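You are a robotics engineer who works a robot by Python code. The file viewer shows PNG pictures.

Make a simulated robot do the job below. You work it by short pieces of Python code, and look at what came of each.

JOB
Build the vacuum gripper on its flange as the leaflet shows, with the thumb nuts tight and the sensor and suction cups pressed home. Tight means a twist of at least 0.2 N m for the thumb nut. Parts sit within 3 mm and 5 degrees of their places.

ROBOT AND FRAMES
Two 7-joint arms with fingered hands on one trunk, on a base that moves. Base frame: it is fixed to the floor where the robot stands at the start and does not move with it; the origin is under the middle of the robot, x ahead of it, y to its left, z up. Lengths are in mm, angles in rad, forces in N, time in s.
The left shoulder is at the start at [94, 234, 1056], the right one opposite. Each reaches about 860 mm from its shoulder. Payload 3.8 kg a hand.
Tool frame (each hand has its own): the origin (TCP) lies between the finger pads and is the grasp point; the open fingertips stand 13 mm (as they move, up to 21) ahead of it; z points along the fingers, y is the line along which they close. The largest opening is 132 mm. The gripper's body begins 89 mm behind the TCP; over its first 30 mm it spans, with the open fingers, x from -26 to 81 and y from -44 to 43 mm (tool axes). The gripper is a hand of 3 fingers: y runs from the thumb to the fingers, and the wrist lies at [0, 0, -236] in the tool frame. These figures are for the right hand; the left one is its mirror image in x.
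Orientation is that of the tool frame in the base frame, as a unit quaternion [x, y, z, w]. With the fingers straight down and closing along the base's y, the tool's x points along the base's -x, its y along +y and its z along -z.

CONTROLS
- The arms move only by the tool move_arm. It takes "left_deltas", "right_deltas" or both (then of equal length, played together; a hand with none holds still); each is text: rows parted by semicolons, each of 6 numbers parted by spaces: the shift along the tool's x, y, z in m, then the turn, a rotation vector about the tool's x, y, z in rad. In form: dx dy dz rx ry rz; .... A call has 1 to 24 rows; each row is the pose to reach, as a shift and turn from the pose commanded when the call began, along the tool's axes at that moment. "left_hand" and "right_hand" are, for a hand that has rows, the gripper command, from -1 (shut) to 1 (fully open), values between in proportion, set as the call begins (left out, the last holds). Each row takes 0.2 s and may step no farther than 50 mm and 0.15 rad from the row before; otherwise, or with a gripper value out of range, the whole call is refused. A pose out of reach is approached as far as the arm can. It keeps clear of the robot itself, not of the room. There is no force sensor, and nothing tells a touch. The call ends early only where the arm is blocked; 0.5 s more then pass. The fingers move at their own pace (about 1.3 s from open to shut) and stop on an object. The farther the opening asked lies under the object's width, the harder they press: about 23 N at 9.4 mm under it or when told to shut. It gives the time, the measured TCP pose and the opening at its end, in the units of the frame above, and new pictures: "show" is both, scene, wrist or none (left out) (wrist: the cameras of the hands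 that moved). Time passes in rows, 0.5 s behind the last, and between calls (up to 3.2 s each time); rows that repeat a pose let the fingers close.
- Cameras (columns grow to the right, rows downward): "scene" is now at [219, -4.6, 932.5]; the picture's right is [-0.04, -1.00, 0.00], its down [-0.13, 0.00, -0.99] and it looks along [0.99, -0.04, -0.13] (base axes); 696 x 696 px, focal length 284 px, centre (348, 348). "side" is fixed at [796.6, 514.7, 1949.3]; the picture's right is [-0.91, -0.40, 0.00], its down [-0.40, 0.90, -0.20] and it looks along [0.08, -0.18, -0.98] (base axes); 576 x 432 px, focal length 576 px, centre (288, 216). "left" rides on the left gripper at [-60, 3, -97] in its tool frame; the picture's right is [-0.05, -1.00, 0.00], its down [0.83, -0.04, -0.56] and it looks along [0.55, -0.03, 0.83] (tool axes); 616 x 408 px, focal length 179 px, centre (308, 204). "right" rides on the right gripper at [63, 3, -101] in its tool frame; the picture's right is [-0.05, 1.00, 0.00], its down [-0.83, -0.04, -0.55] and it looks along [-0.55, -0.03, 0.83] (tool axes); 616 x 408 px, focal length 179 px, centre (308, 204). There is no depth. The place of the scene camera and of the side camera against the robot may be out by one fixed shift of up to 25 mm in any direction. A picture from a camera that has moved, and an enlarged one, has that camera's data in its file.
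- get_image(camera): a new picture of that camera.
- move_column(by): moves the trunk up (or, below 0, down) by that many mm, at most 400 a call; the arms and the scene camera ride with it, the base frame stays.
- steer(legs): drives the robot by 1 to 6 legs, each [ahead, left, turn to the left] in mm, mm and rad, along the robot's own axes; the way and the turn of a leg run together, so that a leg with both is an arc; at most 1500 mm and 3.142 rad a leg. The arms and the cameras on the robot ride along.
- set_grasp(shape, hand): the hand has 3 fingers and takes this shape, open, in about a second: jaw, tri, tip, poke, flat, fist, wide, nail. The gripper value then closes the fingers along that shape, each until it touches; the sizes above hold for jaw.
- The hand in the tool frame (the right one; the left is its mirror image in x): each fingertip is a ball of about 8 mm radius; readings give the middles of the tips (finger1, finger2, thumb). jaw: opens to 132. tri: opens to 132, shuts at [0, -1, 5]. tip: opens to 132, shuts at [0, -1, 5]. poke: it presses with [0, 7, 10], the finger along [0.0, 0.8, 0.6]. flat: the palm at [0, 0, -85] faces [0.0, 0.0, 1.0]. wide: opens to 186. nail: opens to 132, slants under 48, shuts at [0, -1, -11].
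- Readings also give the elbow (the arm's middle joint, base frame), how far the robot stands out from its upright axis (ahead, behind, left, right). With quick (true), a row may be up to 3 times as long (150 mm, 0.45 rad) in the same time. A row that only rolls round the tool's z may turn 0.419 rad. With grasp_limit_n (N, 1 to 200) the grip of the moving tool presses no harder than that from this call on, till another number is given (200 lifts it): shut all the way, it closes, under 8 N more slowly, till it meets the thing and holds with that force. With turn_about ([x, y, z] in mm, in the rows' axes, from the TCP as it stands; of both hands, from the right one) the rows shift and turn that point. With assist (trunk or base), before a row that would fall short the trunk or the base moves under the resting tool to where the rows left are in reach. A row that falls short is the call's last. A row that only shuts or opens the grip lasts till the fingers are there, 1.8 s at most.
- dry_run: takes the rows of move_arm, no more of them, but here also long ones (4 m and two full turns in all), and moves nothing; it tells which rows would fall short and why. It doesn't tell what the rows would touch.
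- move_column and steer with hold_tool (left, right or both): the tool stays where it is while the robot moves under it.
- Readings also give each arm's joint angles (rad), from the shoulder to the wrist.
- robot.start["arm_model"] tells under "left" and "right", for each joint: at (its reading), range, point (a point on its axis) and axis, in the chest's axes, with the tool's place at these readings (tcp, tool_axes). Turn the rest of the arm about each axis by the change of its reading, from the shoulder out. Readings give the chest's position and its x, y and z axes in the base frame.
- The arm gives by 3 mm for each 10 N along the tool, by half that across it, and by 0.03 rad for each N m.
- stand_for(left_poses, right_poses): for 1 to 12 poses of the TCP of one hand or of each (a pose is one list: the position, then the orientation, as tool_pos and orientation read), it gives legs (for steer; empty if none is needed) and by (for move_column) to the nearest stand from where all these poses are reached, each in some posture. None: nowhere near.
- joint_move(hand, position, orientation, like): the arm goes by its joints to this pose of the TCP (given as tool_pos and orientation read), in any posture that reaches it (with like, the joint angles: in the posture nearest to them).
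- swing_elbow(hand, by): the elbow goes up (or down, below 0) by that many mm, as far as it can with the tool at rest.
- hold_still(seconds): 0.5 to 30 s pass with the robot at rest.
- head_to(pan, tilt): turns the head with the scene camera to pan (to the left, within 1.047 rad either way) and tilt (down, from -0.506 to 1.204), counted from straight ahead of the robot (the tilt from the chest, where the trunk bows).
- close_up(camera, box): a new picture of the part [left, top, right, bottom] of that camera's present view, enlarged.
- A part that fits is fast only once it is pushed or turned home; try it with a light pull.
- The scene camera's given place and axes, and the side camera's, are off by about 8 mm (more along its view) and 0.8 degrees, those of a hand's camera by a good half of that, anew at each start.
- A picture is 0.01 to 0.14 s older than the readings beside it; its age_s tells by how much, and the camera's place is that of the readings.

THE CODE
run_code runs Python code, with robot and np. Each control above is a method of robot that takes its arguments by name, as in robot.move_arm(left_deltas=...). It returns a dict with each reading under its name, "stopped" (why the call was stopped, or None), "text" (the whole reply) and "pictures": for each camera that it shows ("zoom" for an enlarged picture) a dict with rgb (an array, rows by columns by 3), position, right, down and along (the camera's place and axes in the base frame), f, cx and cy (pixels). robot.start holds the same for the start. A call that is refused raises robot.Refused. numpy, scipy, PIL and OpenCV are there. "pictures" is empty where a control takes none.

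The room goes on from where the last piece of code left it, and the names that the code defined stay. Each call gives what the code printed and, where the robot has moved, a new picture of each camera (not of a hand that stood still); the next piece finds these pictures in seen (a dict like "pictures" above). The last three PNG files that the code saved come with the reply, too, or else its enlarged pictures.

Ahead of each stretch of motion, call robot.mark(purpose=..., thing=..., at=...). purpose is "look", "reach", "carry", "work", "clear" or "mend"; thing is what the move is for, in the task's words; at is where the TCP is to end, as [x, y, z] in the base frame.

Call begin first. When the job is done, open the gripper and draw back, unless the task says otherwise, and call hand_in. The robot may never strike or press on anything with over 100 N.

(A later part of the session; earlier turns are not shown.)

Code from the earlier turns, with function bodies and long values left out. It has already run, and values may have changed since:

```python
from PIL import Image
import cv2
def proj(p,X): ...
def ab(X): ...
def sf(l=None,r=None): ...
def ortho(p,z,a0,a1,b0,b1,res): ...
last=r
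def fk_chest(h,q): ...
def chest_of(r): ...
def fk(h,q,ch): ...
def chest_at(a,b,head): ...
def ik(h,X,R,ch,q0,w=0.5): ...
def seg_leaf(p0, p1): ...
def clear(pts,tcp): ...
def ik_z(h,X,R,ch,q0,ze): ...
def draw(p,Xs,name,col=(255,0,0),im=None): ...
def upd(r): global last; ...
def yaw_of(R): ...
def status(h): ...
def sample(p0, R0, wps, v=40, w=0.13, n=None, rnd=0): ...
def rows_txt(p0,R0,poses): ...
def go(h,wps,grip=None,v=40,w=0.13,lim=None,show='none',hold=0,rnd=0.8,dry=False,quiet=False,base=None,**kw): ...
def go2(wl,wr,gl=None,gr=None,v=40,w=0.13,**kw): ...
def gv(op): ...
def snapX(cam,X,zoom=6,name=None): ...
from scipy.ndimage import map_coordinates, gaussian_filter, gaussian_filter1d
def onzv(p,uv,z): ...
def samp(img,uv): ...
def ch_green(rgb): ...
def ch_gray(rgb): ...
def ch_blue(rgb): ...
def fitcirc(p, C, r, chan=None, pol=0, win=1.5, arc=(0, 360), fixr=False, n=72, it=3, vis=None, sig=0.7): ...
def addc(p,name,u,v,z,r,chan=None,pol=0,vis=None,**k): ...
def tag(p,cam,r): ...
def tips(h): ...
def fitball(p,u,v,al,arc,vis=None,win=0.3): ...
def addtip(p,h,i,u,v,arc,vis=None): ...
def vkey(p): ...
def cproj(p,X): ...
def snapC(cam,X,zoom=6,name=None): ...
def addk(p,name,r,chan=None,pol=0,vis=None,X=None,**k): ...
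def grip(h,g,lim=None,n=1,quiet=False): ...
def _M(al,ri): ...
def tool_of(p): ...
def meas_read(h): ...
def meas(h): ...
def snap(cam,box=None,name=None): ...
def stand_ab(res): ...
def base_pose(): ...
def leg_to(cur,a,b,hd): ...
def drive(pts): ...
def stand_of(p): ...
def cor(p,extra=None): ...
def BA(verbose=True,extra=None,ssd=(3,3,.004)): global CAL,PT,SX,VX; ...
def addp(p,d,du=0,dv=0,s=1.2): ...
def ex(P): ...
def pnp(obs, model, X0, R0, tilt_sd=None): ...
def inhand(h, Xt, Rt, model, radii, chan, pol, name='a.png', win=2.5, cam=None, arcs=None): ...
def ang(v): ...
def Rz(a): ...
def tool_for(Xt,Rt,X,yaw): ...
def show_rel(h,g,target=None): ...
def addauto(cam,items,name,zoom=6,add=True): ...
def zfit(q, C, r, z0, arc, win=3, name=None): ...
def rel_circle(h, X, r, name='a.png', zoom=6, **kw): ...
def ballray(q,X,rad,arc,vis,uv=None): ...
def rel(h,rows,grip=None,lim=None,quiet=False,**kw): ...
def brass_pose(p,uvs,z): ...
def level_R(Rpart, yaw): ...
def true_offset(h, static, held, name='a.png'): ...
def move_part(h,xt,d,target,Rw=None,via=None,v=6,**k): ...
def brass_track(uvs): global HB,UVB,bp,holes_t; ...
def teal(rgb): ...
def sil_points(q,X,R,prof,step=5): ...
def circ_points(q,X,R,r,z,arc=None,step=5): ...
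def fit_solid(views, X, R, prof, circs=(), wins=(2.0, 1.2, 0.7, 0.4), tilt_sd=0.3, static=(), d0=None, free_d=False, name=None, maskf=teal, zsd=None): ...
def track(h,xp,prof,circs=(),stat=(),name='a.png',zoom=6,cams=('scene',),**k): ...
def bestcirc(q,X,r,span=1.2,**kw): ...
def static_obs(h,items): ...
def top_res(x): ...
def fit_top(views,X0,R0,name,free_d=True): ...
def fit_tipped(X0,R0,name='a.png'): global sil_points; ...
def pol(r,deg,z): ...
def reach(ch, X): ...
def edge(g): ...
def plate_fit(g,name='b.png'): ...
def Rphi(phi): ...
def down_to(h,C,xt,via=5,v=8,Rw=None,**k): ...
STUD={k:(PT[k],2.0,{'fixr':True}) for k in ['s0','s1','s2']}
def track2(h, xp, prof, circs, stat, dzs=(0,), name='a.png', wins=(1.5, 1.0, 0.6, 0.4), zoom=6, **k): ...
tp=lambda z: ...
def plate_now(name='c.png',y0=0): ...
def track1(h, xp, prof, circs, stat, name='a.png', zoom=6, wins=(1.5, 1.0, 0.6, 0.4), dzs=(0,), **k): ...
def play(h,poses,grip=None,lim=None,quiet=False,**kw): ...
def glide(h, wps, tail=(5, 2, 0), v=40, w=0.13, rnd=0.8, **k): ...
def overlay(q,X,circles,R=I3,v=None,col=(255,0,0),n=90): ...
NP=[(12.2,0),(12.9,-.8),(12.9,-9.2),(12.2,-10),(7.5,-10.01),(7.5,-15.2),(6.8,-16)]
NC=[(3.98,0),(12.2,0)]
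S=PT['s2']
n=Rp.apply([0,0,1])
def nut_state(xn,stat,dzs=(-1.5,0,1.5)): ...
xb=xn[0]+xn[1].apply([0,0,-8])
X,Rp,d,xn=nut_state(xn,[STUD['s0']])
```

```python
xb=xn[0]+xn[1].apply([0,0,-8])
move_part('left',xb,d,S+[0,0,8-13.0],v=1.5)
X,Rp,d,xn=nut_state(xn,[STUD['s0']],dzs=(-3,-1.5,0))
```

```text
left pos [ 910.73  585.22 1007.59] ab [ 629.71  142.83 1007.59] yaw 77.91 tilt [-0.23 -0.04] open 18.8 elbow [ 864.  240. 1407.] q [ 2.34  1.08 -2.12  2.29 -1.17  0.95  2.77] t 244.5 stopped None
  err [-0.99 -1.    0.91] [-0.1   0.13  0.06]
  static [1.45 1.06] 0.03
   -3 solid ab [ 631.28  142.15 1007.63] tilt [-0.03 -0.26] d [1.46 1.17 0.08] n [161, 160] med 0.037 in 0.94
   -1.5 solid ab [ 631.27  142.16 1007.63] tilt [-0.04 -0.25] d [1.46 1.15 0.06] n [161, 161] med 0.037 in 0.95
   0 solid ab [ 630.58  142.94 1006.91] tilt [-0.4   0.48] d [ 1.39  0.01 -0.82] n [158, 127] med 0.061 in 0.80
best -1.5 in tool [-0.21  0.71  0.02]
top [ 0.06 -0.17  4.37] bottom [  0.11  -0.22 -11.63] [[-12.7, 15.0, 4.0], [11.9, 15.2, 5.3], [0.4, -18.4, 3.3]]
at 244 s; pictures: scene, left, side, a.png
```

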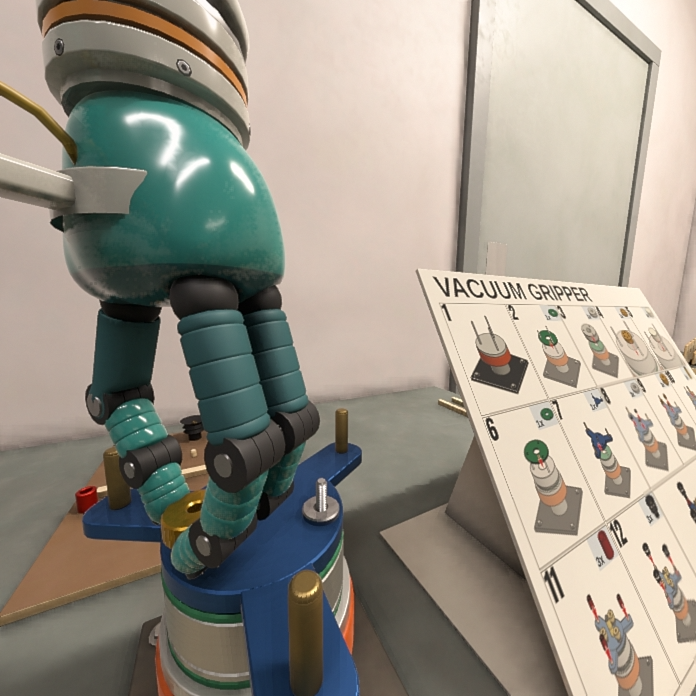

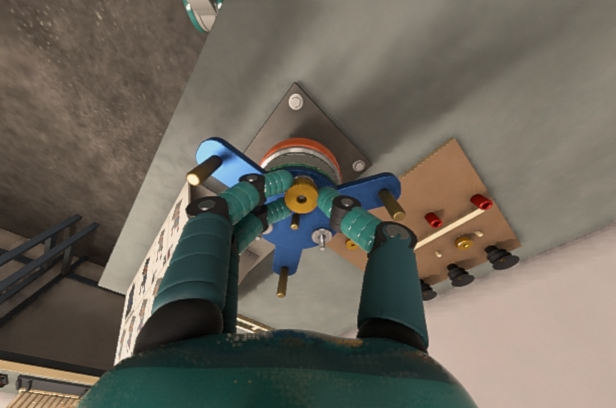

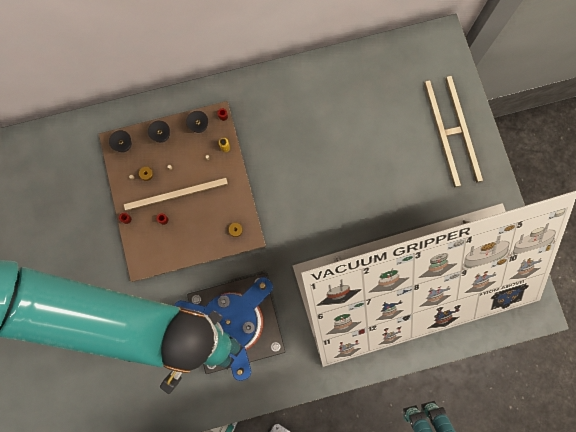

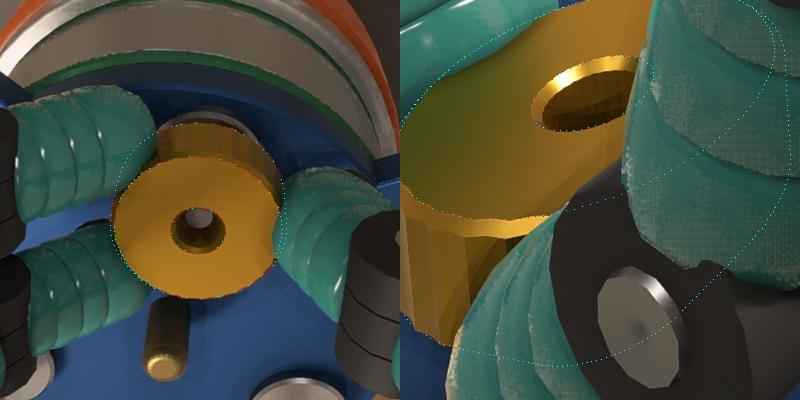

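```python
def twist(total,dz,c,n=None,grip=None,lim=None,pre=(),post=(),step=0.41):
    n=n or int(np.ceil(abs(total)/step));rows=list(pre)
    z0=pre[-1][2] if pre else 0
    for i in range(1,n+1): rows.append([0,0,z0+dz*i/n,0,0,np.degrees(total*i/n)])
    for z in post: rows.append([0,0,z0+dz+z,0,0,np.degrees(total)])
    try: return rel('left',rows,grip=grip,lim=lim,turn_about=[float(c[0]),float(c[1]),0.0])
    except robot.Refused as e:
        print('refused',e);return rel('left',rows,grip=grip,lim=lim,turn_about=[float(c[0]),float(c[1]),0.0],quick=True)
ROOM="left joints allow a turn about the tool's z of"
print(last[ROOM])
q=cor(snapC('left',X,5));Image.fromarray(q['rgb']).save('c.png')
twist(5.7,0.6,[-0.2,0.75])
print(last[ROOM])
t,R=meas('left');xn=(xn[0],R.inv())
X,Rp,d,xn=nut_state(xn,[STUD['s0']],dzs=(-1.5,0,1.5,3))
```

```text
[5.934, -0.524]
left pos [ 912.35  586.43 1006.35] ab [ 631.72  142.89 1006.35] yaw 111.36 tilt [-0.08 -0.39] open 18.7 elbow [ 882.  293. 1316.] q [ 1.88  1.17 -1.58  2.3  -1.34  1.3  -2.79] t 247.7 stopped None
  tips [[-12.6, 16.0, 4.9], [11.9, 15.2, 5.3], [0.4, -18.4, 3.3]]
[0.175, -6.283]
  static [ 0.31 -0.06] 0.02
   -1.5 solid ab [ 631.38  141.96 1006.85] tilt [-0.07 -0.21] d [0.14 0.68 0.67] n [161, 297] med 0.039 in 0.96
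   0 solid ab [ 631.38  141.96 1006.85] tilt [-0.08 -0.21] d [0.14 0.68 0.67] n [161, 297] med 0.038 in 0.96
   1.5 solid ab [ 631.38  141.95 1006.85] tilt [-0.07 -0.21] d [0.14 0.69 0.67] n [161, 297] med 0.039 in 0.96
   3 solid ab [ 631.38  141.98 1006.83] tilt [-0.13 -0.21] d [0.16 0.65 0.63] n [164, 293] med 0.038 in 0.95
best -1.5 in tool [-0.21  0.98  0.17]
top [ 0.17 -0.37  3.6 ] bottom [  0.22  -0.41 -12.4 ] [[-12.6, 16.0, 4.9], [11.9, 15.2, 5.3], [0.4, -18.4, 3.3]]
at 248 s; pictures: scene, left, side, c.png, a.png
```

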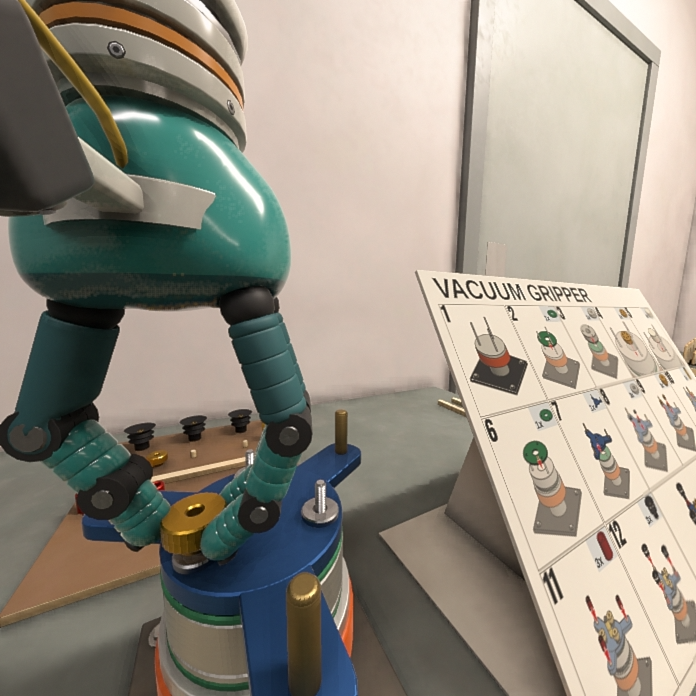

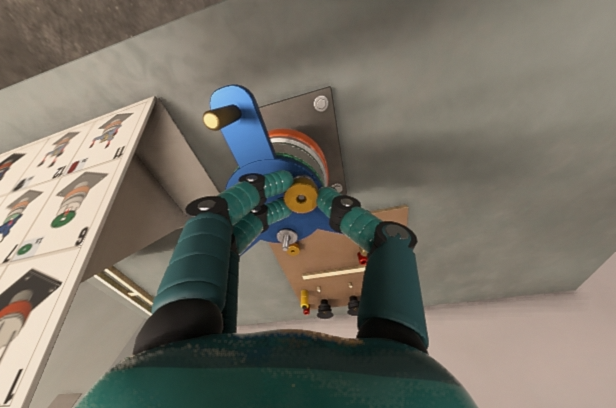

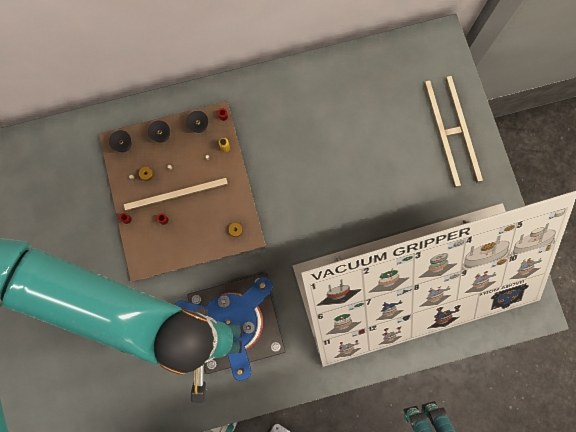

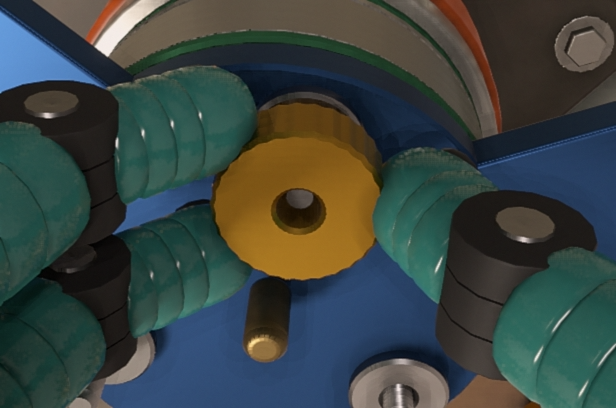

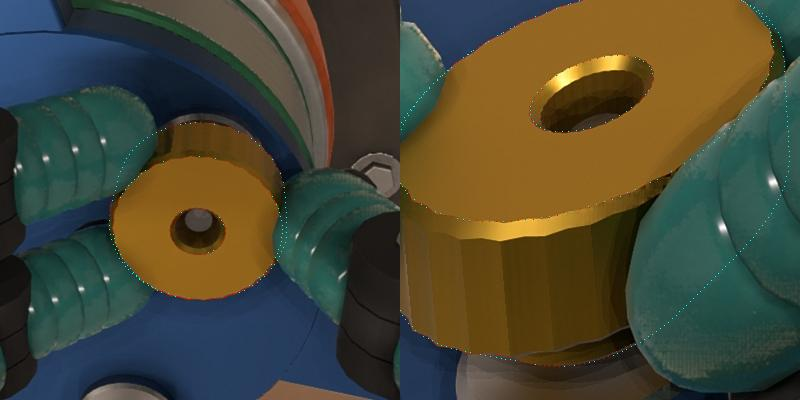

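```python
def rewind(total=5.7,up=9,dz_end=0,dxy=(0,0),op=28,c=(-0.2,0.85)):
    # opens, lifts clear of the centre post, rolls back, comes down again; dxy is in the tool axes at the start
    n=int(np.ceil((total-0.3)/0.43));ang_=[0,0.15]+list(np.linspace(0.15,total-0.15,n+1)[1:])+[total,total]
    zs=[-2,-7]+[-up]*n+[(-up+dz_end)*0.5-1,dz_end]
    m=len(zs);rows=[[dxy[0]*i/(m-1),dxy[1]*i/(m-1),z,0,0,-np.degrees(a)] for i,(a,z) in enumerate(zip(ang_,zs))]
    return rel('left',rows,grip=gv(op),turn_about=[float(c[0]),float(c[1]),0.0],quick=True)
rewind(5.7,dz_end=-0.8)
t,R=meas('left');xn=(np.array([-0.2,0.85,1.0]),R.inv())
X,Rp,d,xn=nut_state(xn,[STUD['s0']],dzs=(-1.5,0,1.5));print(last[ROOM])
```

```text
left pos [ 911.54  586.08 1007.3 ] ab [ 630.87  142.66 1007.3 ] yaw 77.92 tilt [-0.11 -0.36] open 28.7 elbow [ 860.  234. 1415.] q [ 2.38  1.06 -2.17  2.29 -1.16  0.92  2.76] t 251.6 stopped None
  tips [[-11.8, 21.6, 5.3], [11.9, 20.9, 5.2], [0.3, -23.2, 4.4]]
  static [0.65 0.55] 0.03
   -1.5 solid ab [ 631.24  142.16 1006.63] tilt [-0.21 -0.21] d [0.66 0.68 0.11] n [221, 233] med 0.040 in 0.94
   0 solid ab [ 631.24  142.16 1006.63] tilt [-0.21 -0.21] d [0.66 0.68 0.11] n [221, 233] med 0.040 in 0.94
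   1.5 solid ab [ 631.23  142.16 1006.63] tilt [-0.21 -0.22] d [0.66 0.68 0.11] n [221, 235] med 0.040 in 0.94
best 1.5 in tool [0.2  0.65 0.78]
top [ 0.02 -0.17  3.37] bottom [  0.11  -0.18 -12.63] [[-11.8, 21.6, 5.3], [11.9, 20.9, 5.2], [0.3, -23.2, 4.4]]
[5.934, -0.524]
at 252 s; pictures: scene, left, side, a.png
```

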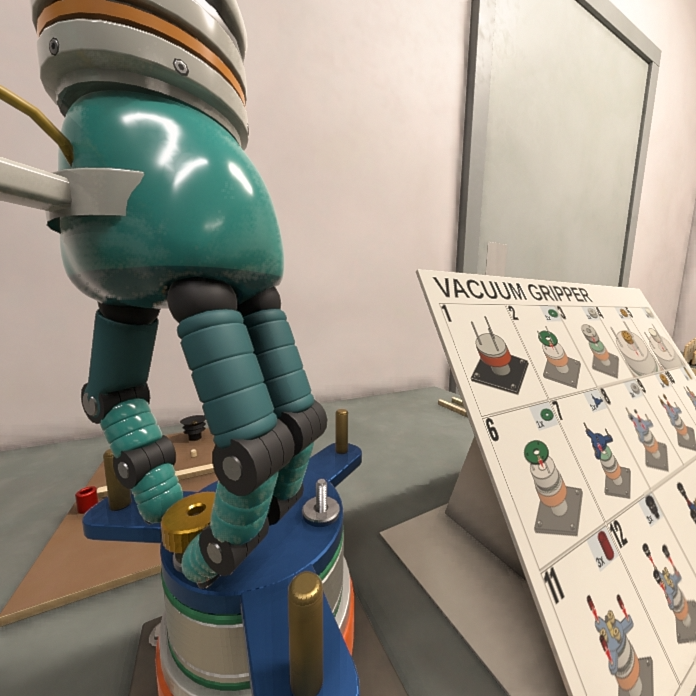

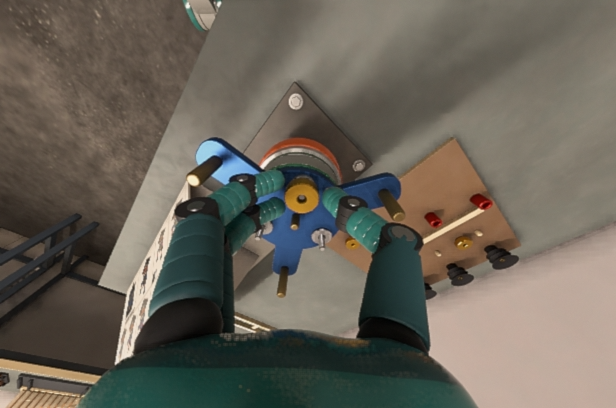

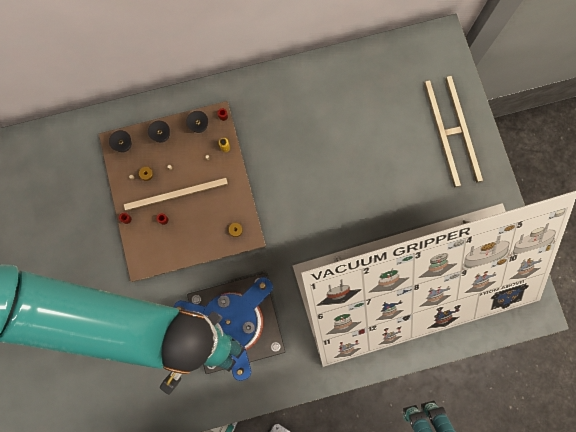

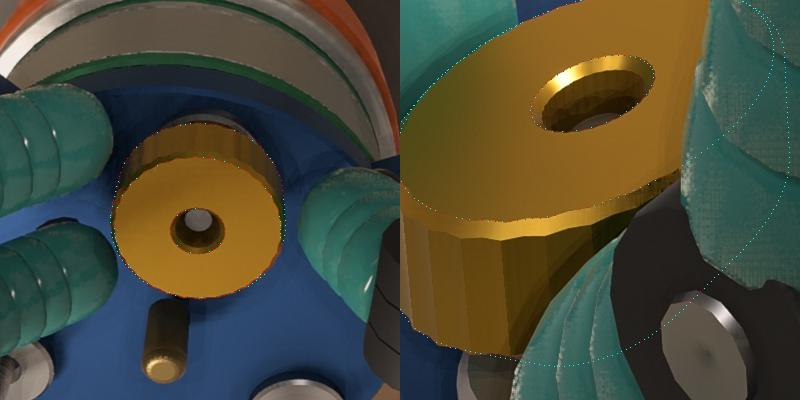

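```python
def stroke(total=5.7,dz=None,lim=15,c=(-0.1,0.8),npre=2,step=0.41):
    return twist(total,total/6.283 if dz is None else dz,c,grip=-1,lim=lim,pre=[[0,0,0,0,0,0]]*npre,step=step)
def nut_look(stat,z=0.8):
    import io,contextlib
    t,R=meas('left');s=io.StringIO()
    with contextlib.redirect_stdout(s): X,Rp,d,xn=track2('left',(np.array([-0.1,0.8,z]),R.inv()),NP,NC,stat,dzs=(-1.5,0,1.5),zoom=5)
    print('nut top-stud',ab(X)-ab(S),'tilt',np.degrees(Rp.apply([0,0,1])[:2]),'in tool',xn[0],'t',last['clock']);return X,xn[0]
for i in range(2):
    stroke();X,xt=nut_look([STUD['s0']])
    if abs(xt[0])>1.5 or abs(xt[1]-0.8)>1.5 or last['stopped']: print('check');break
    rewind(5.7,dz_end=float(np.clip(xt[2]-0.9,-1,1)));X,xt=nut_look([STUD['s0']])
    if abs(xt[0])>1.5 or abs(xt[1]-0.8)>1.5 or last['stopped']: print('check');break
```

```text
left pos [ 911.12  586.85 1005.11] ab [ 631.03  141.8  1005.11] yaw 111.16 tilt [-0.22 -0.21] open 17.6 elbow [ 881.  296. 1316.] q [ 1.91  1.18 -1.58  2.31 -1.33  1.29 -2.8 ] t 255.8 stopped None
  tips [[-12.4, 15.8, 5.4], [12.3, 15.7, 4.8], [0.1, -17.9, 3.7]]
nut top-stud [-0.05 -0.04  2.49] tilt [-0.02 -0.14] in tool [-0.16  1.13  0.49] t 255.8
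left pos [ 912.29  585.13 1007.1 ] ab [ 630.88  143.88 1007.1 ] yaw 78.01 tilt [-0.19 -0.44] open 25.9 elbow [ 858.  232. 1418.] q [ 2.39  1.04 -2.19  2.28 -1.14  0.89  2.75] t 259.6 stopped None
  tips [[-11.9, 22.6, 5.1], [12.0, 22.0, 5.1], [0.0, -23.0, 4.9]]
nut top-stud [-0.   -0.17  2.51] tilt [-0.2  -0.25] in tool [-0.69  1.37  1.27] t 259.6
left pos [ 911.67  586.15 1005.49] ab [ 631.02  142.69 1005.49] yaw 111.40 tilt [-0.09 -0.03] open 16.6 elbow [ 882.  288. 1319.] q [ 1.91  1.17 -1.61  2.29 -1.33  1.28 -2.8 ] t 263.9 stopped None
  tips [[-12.6, 15.7, 5.0], [12.5, 16.2, 5.4], [-0.4, -17.1, 4.3]]
nut top-stud [-0.03 -0.08  1.56] tilt [-0.03 -0.24] in tool [-0.74  1.36  0.56] t 263.9
left pos [ 911.14  586.13 1006.31] ab [ 630.59  142.38 1006.31] yaw 78.26 tilt [ 0.03 -0.3 ] open 26.6 elbow [ 851.  219. 1428.] q [ 2.46  1.01 -2.25  2.29 -1.11  0.85  2.73] t 267.7 stopped None
  tips [[-11.2, 21.9, 4.6], [11.9, 21.8, 4.4], [0.5, -22.7, 4.6]]
nut top-stud [ 0.03 -0.15  1.59] tilt [-0.19 -0.22] in tool [-0.81 -0.13  1.41] t 267.7
at 268 s; pictures: scene, side, a.png
```

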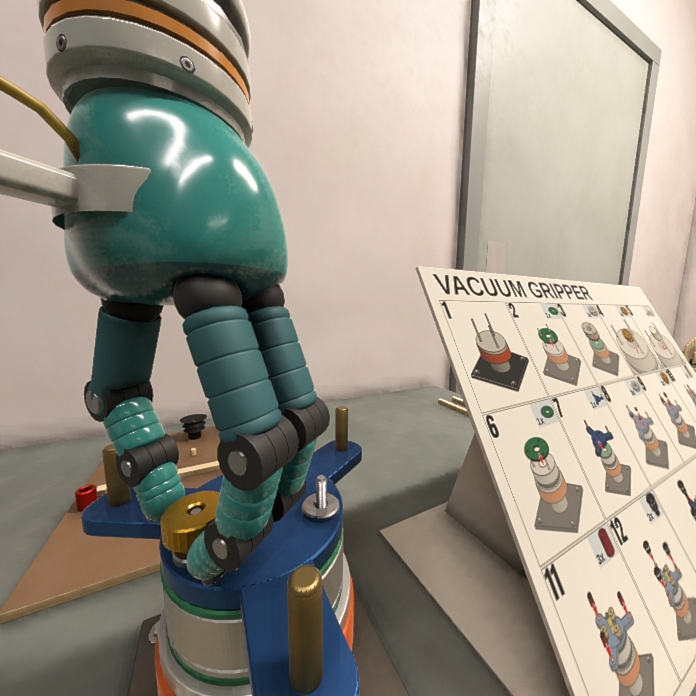

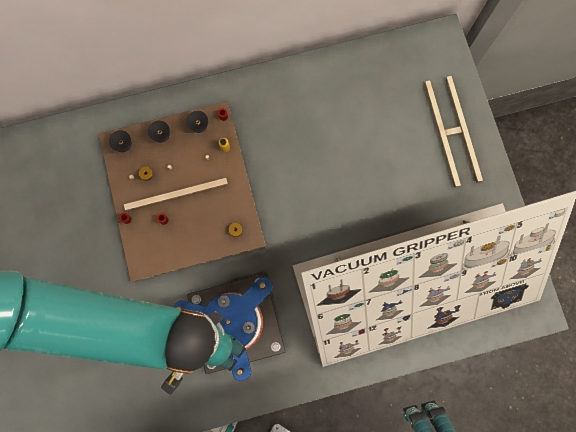

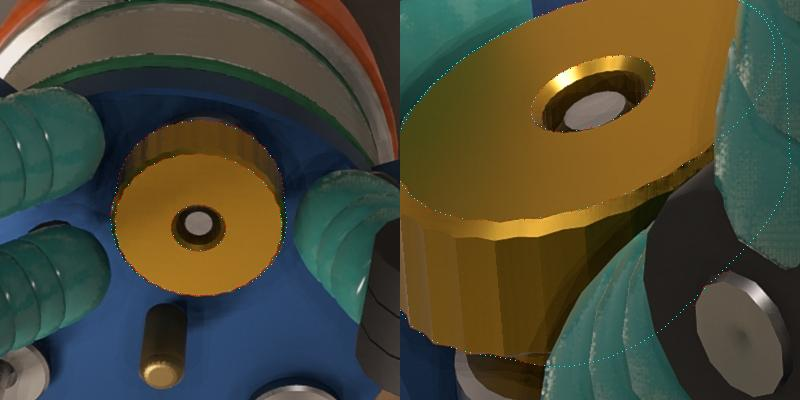

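```python
twist(5.7,0.9,(-0.1,0.8),grip=-1,lim=20,pre=[[0,0,0,0,0,0]]*2)
X,xt=nut_look([STUD['s0']])
snapC('scene',S+[0,0,-12],6,'b.png')
```

```text
left pos [ 912.76  586.32 1004.58] ab [ 631.98  143.24 1004.58] yaw 111.07 tilt [-0.08 -0.32] open 16.4 elbow [ 879.  290. 1326.] q [ 1.94  1.17 -1.64  2.3  -1.33  1.26 -2.81] t 272.1 stopped None
  tips [[-11.9, 16.4, 4.4], [12.7, 15.0, 5.1], [-0.5, -17.5, 4.2]]
nut top-stud [-0.07  0.14  0.49] tilt [-0.13 -0.17] in tool [-1.1   0.81  0.3 ] t 272.1
at 272 s; pictures: scene, left, side, a.png, b.png
```

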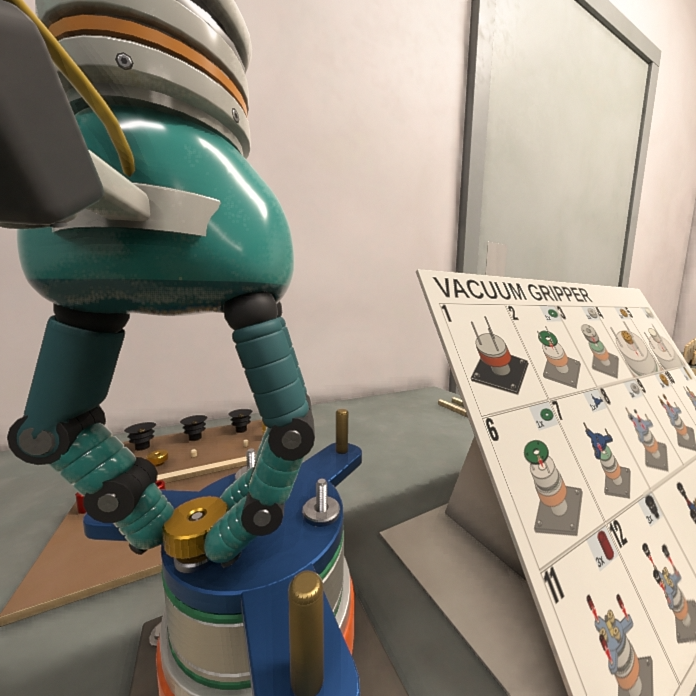

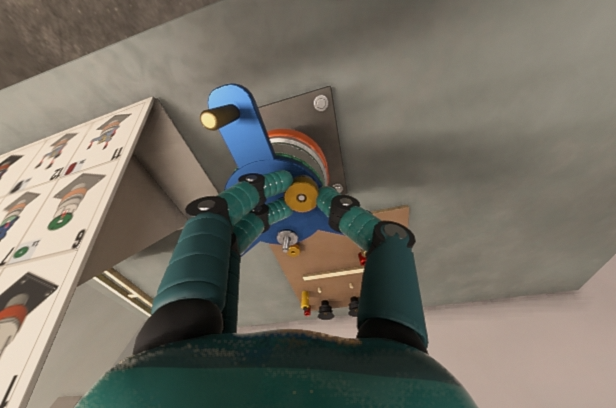

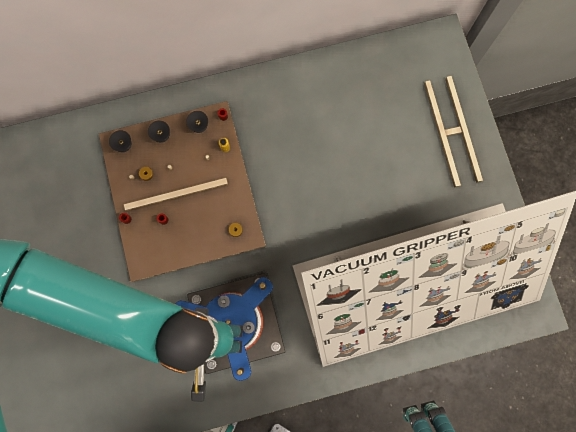

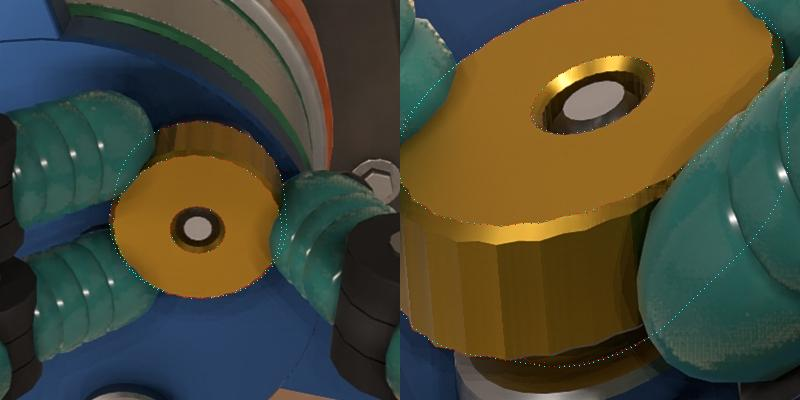

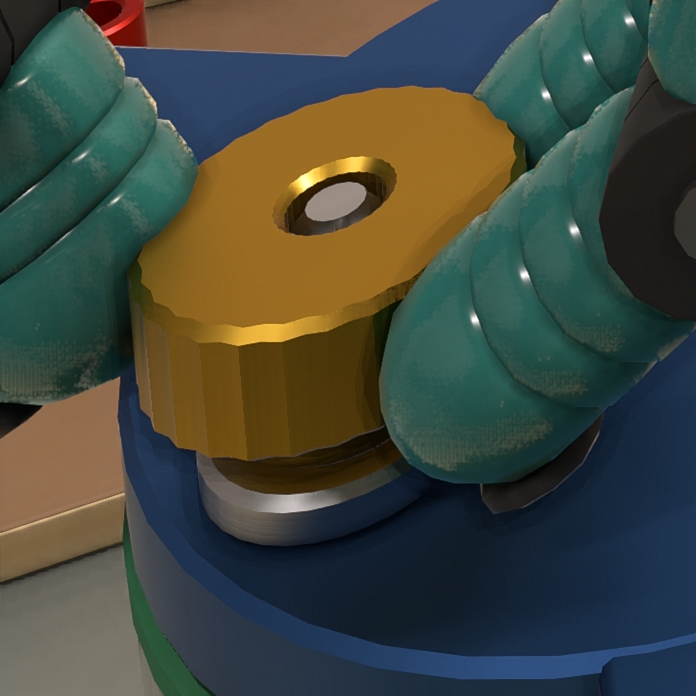

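```python
def phase(X,nf=None,plot=False,cam='left'):
    # angle of the flutes, in the base frame, from the edge of the top face
    q=cor(snapC(cam,X,6));t,R=meas('left');C=np.array(X,float)
    if cam=='left':
        v=q['rgb'].copy();C,rr,e=fitcirc(q,C,3.98,win=1.2,chan=ch_gray,pol=1)
        C2,rr,e=fitcirc(q,C,12.2,win=0.7)
    an=np.radians(np.arange(0,360,1.0));D=np.c_[np.cos(an),np.sin(an),0*an];s=np.linspace(11.4,12.9,61)
    uv=proj(q,C+D[:,None]*s[None,:,None]);ims=[gaussian_filter(q['rgb'][...,i].astype(float),0.7) for i in range(3)]
    P=np.stack([samp(im,uv) for im in ims],-1);ref=P[:,:8].mean(1,keepdims=True);dev=np.linalg.norm(P-ref,axis=2)
    thr=np.maximum(6,0.4*dev[:,-15:].mean(1,keepdims=True).clip(0,40));j=(dev>thr).argmax(1);r=s[j]
    mk=cv2.dilate(teal(cv2.blur(q['rgb'],(3,3))).astype(np.uint8),np.ones((9,9),np.uint8));e=uv[:,40].astype(int)
    ok=(j>10)&(mk[e[:,1].clip(0,mk.shape[0]-1),e[:,0].clip(0,mk.shape[1]-1)]==0)
    sm=gaussian_filter1d(r*ok,8,mode='wrap')/np.maximum(gaussian_filter1d(ok*1.0,8,mode='wrap'),1e-3);y=np.clip(r-sm,-.3,.3)*ok
    if nf is None:
        am=[abs((y*np.exp(-1j*k*an)).sum())/ok.sum()*2 for k in range(16,40)];print(np.round(am,3));nf=16+int(np.argmax(am));print('flutes',nf)
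    c=(y*np.exp(-1j*nf*an)).sum()/ok.sum()*2;ph=(-np.degrees(np.angle(c))/nf)%(360/nf)
    print('flute phase base %.2f  tool %.2f  amp %.3f n %d'%(ph,(ph-np.degrees(yaw_of(R)))%(360/nf),abs(c),ok.sum()));return ph
t,R=meas('left');phase(t+R.apply(xt))
rewind(5.7,dz_end=-0.6,dxy=(-0.5,0));X,xt=nut_look([STUD['s0']])
t,R=meas('left');phase(t+R.apply(xt))
```

```text
[0.   0.01 0.   0.01 0.01 0.01 0.01 0.01 0.01 0.02 0.01 0.03 0.03 0.01 0.09 0.02 0.03 0.02 0.   0.02 0.01 0.02 0.01 0.01]
flutes 30
flute phase base 7.89  tool 4.82  amp 0.091 n 213
left pos [ 911.09  585.75 1005.72] ab [ 630.32  142.64 1005.72] yaw 78.22 tilt [-0.03 -0.11] open 26.3 elbow [ 849.  215. 1433.] q [ 2.47  0.99 -2.28  2.28 -1.09  0.83  2.7 ] t 275.8 stopped None
  tips [[-13.1, 22.7, 5.0], [12.5, 21.9, 4.8], [-0.4, -23.3, 4.1]]
nut top-stud [-0.07 -0.19  0.78] tilt [-0.15 -0.33] in tool [-0.64  0.28  1.97] t 275.8
[0.01 0.01 0.   0.   0.   0.   0.01 0.   0.01 0.   0.02 0.01 0.02 0.   0.09 0.   0.01 0.   0.02 0.   0.01 0.   0.01 0.  ]
flutes 30
flute phase base 8.32  tool 2.10  amp 0.088 n 305
at 276 s; pictures: scene, left, side, a.png
```

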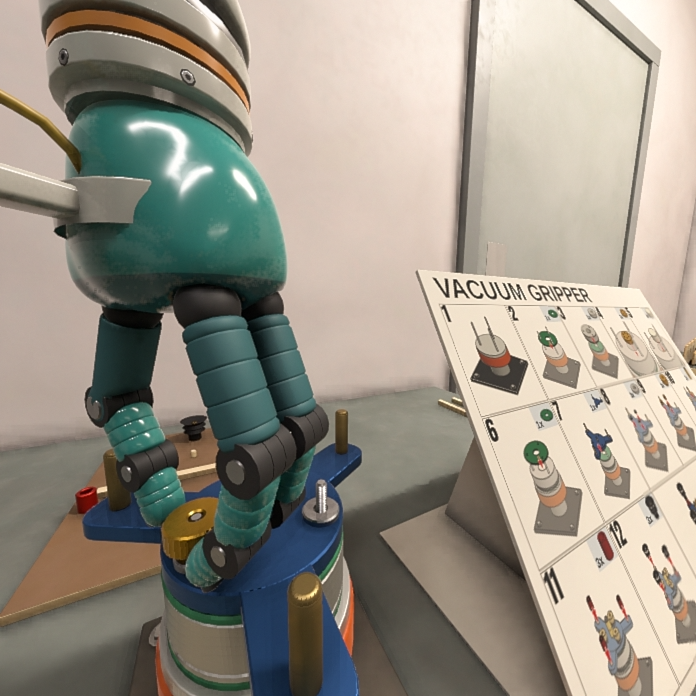

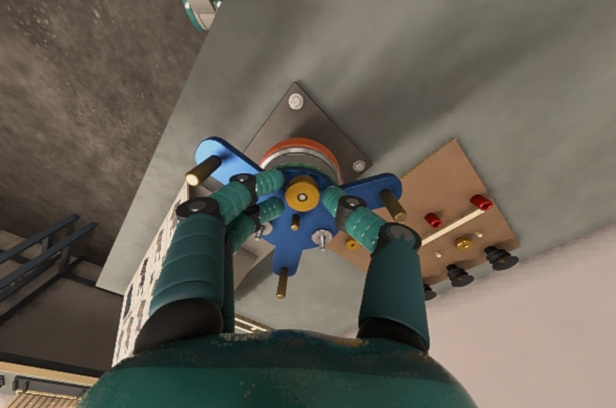

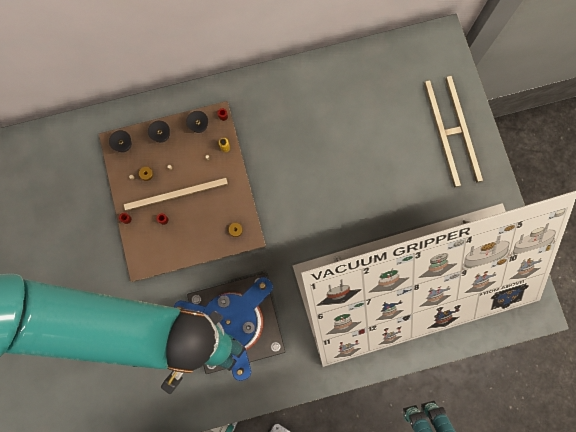

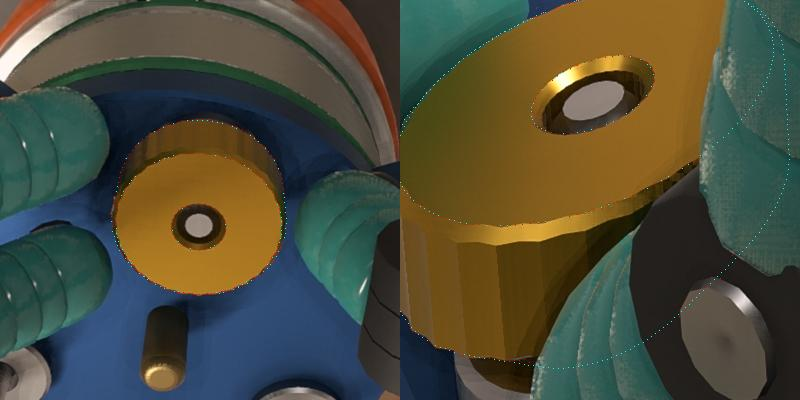

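```python
def nut_phase(stat,z=0.6):
    X,xt=nut_look(stat,z);t,R=meas('left');return X,xt,phase(t+R.apply(xt),30)
twist(np.radians(90),0.25,(-0.1,0.8),grip=-1,lim=30,pre=[[0,0,0.7,0,0,0],[0,0,0.7,0,0,0],[0,0,0.7,0,0,0]],step=0.27)
X,xt,ph=nut_phase([STUD['s0']])
t,R=meas('left');snapC('left',t,3,'b.png')
```

```text
left pos [ 908.71  584.49 1005.03] ab [ 627.67  142.14 1005.03] yaw -11.88 tilt [-0.26 -0.28] open 17.7 elbow [ 864.  252. 1390.] q [ 2.26  1.09 -2.04  2.28 -1.21  1.    1.23] t 278.7 stopped None
  tips [[-12.8, 15.8, 5.2], [12.0, 16.1, 4.7], [0.1, -17.3, 3.9]]
nut top-stud [-0.14  0.43  0.19] tilt [-0.2  -0.26] in tool [-0.38  1.51  1.2 ] t 278.7
flute phase base 3.57  tool 3.45  amp 0.088 n 233
at 279 s; pictures: scene, left, side, a.png, b.png
```

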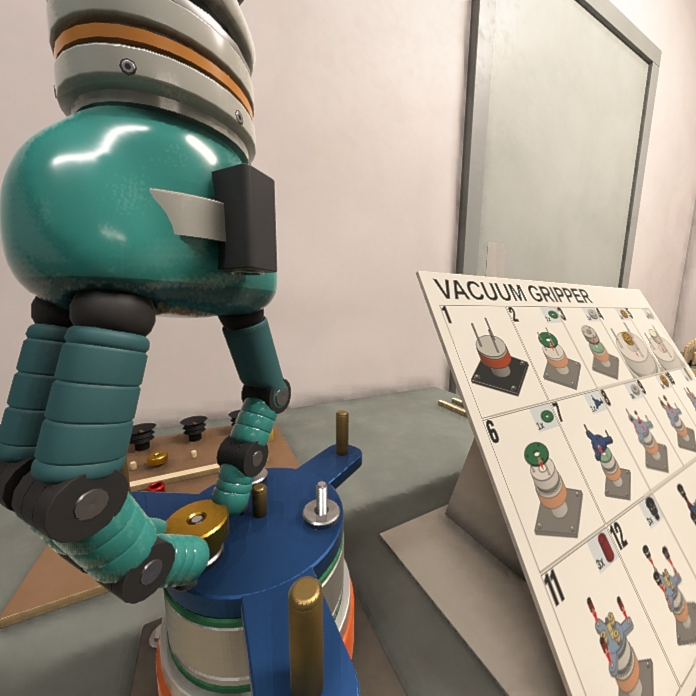

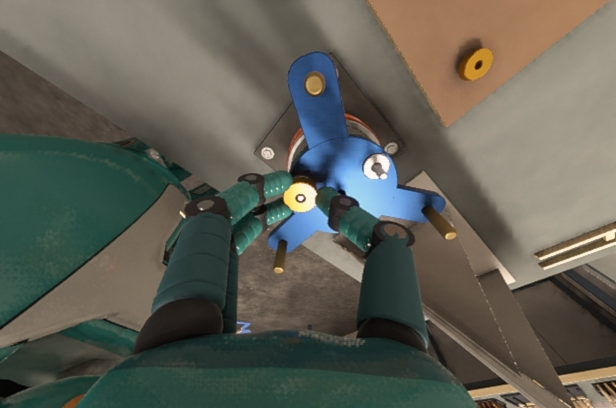

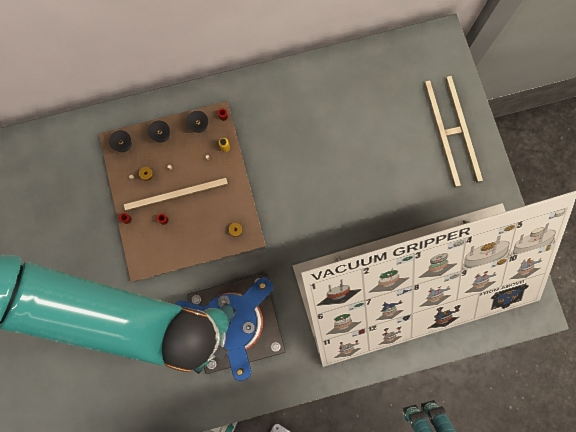

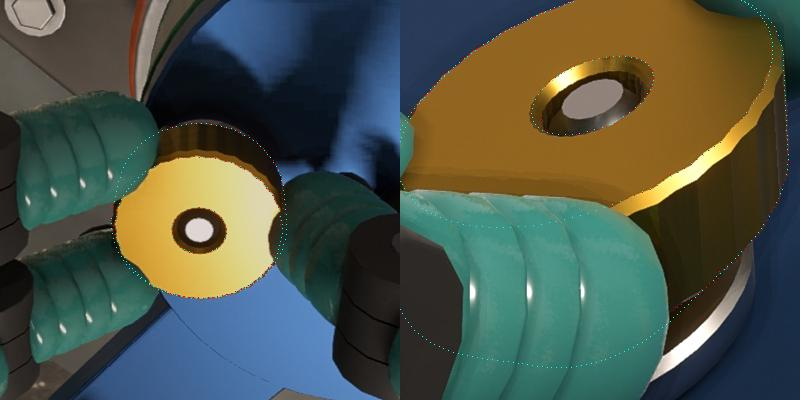

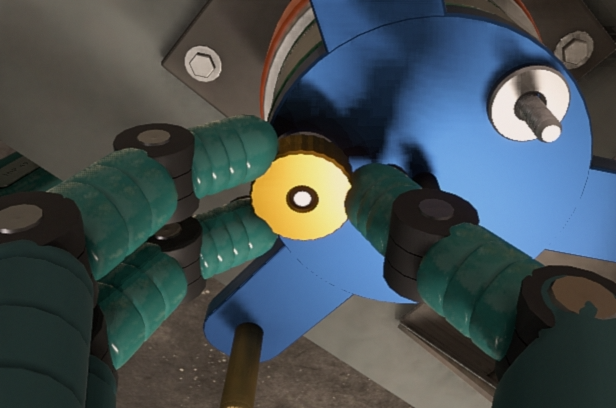

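```python
twist(np.radians(66),0.2,(-0.1,0.8),step=0.24)
X,xt,ph=nut_phase([STUD['s0'],STUD['s1']])
t,R=meas('left');snapC('left',t,3,'b.png')
```

```text
left pos [ 910.06  586.27 1004.54] ab [ 629.84  141.59 1004.54] yaw -78.18 tilt [-0.26 -0.42] open 17.8 elbow [ 871.  265. 1373.] q [ 2.19  1.13 -1.93  2.3  -1.25  1.08  0.13] t 280.1 stopped None
  tips [[-12.8, 15.8, 5.2], [11.9, 16.4, 3.8], [0.1, -17.3, 3.9]]
nut top-stud [0.02 0.13 0.18] tilt [-0.2   0.11] in tool [-0.46  1.4   1.  ] t 280.1
flute phase base 11.60  tool 5.79  amp 0.088 n 238
at 280 s; pictures: scene, left, side, a.png, b.png
```

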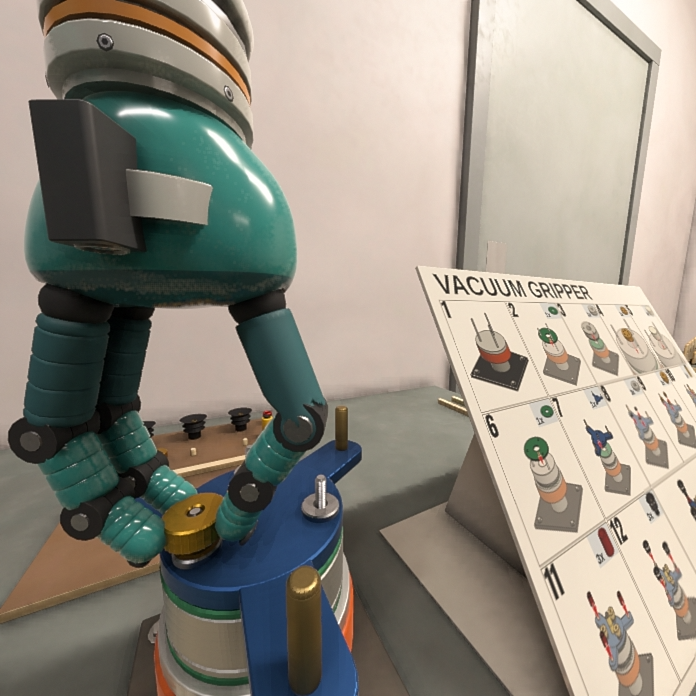

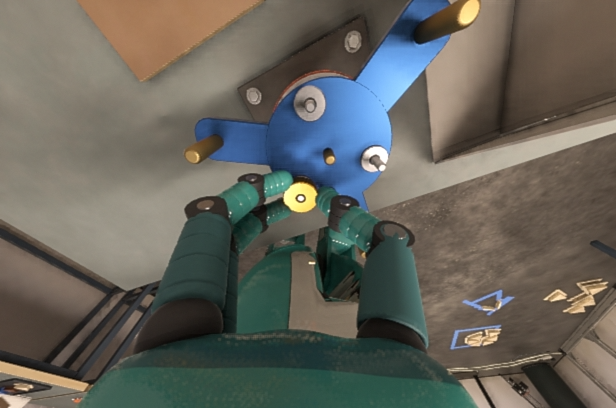

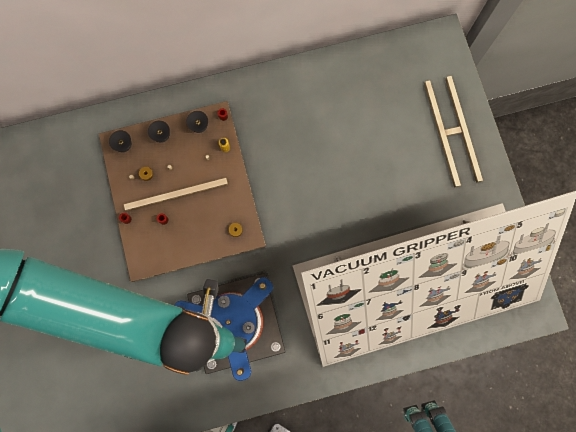

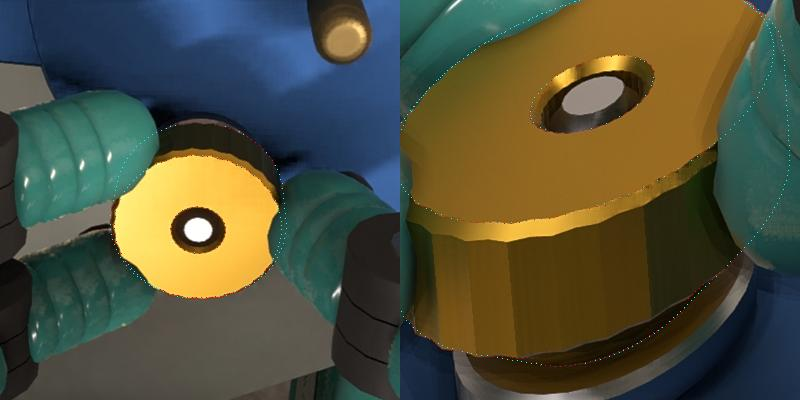

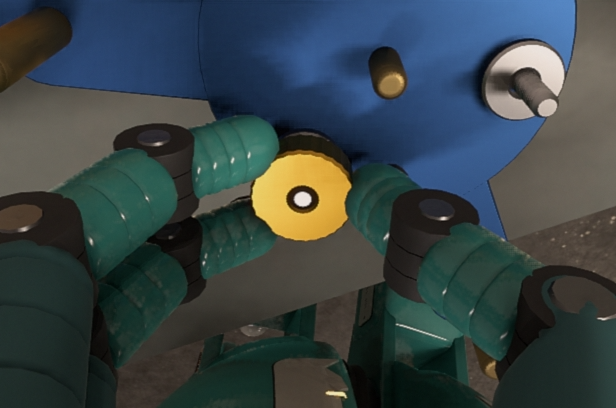

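```python
twist(np.radians(10),0.0,(-0.1,0.8),step=0.1)
X,xt,ph=nut_phase([STUD['s0'],STUD['s1']])
```

```text
left pos [ 909.21  586.52 1004.23] ab [ 629.33  140.87 1004.23] yaw -87.71 tilt [-0.22 -0.37] open 17.4 elbow [ 870.  266. 1369.] q [ 2.17  1.13 -1.9   2.3  -1.26  1.09 -0.03] t 280.8 stopped None
  tips [[-12.8, 15.8, 5.2], [11.9, 16.4, 3.8], [0.1, -17.3, 3.9]]
nut top-stud [ 0.15 -0.44 -0.91] tilt [ 0.66 -0.61] in tool [-0.41  1.63  1.96] t 280.8
flute phase base 5.56  tool 9.28  amp 0.086 n 240
at 281 s; pictures: scene, left, side, a.png
```

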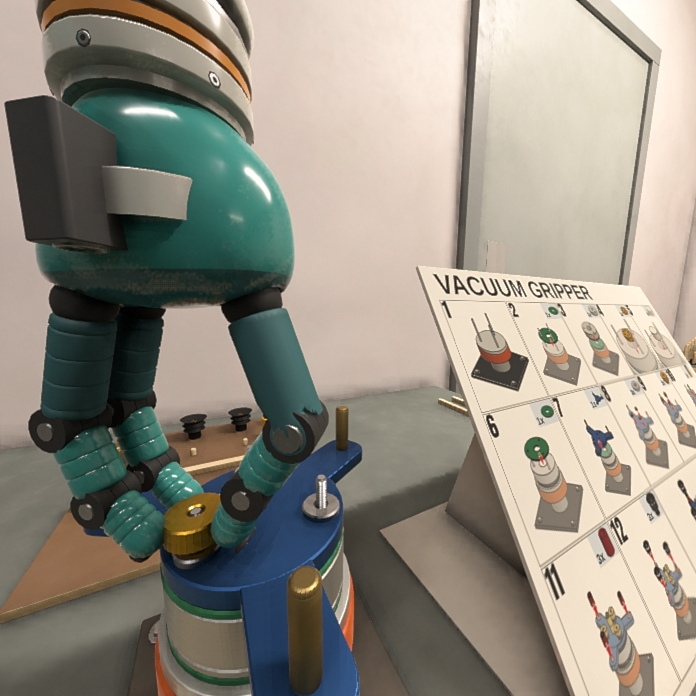

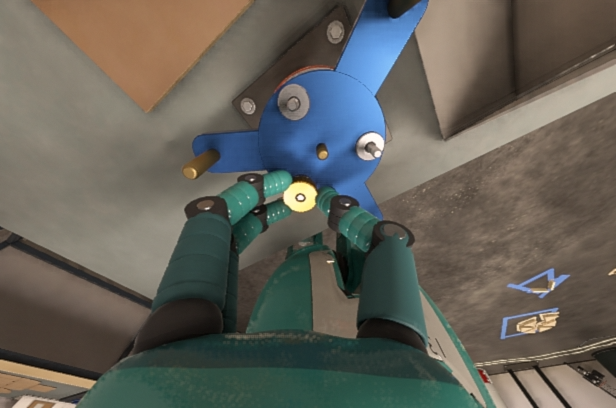

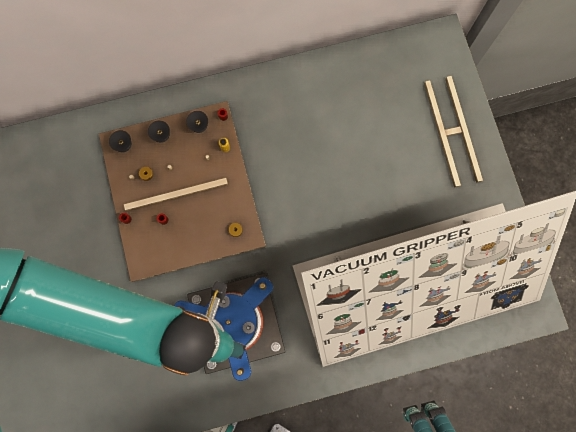

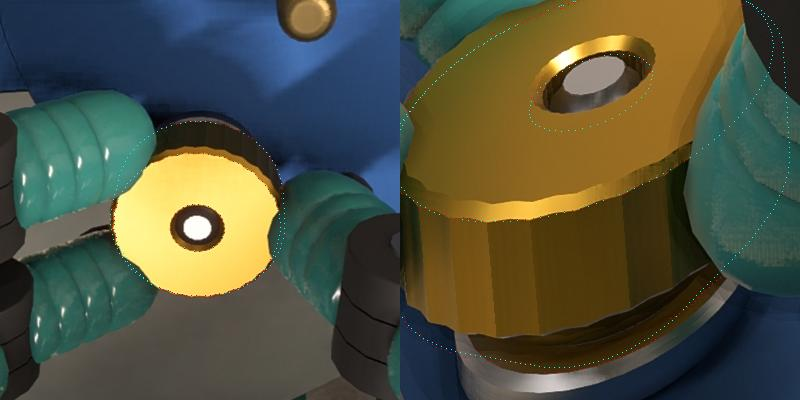

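```python
twist(np.radians(10),0.0,(-0.1,0.8),step=0.1)
t,R=meas('left');phase(t+R.apply([-0.45,1.45,1.0]),30)
t,R=meas('left');snapC('left',t,3,'b.png')
```

```text
left pos [ 909.67  588.24 1004.18] ab [ 630.76  139.81 1004.18] yaw -97.82 tilt [-0.03 -0.21] open 17.2 elbow [ 871.  270. 1364.] q [ 2.15  1.14 -1.88  2.3  -1.27  1.11 -0.21] t 281.6 stopped None
  tips [[-12.1, 16.7, 4.6], [12.6, 14.6, 4.0], [0.1, -17.3, 3.9]]
flute phase base 1.64  tool 3.46  amp 0.094 n 233
at 282 s; pictures: scene, left, side, b.png
```

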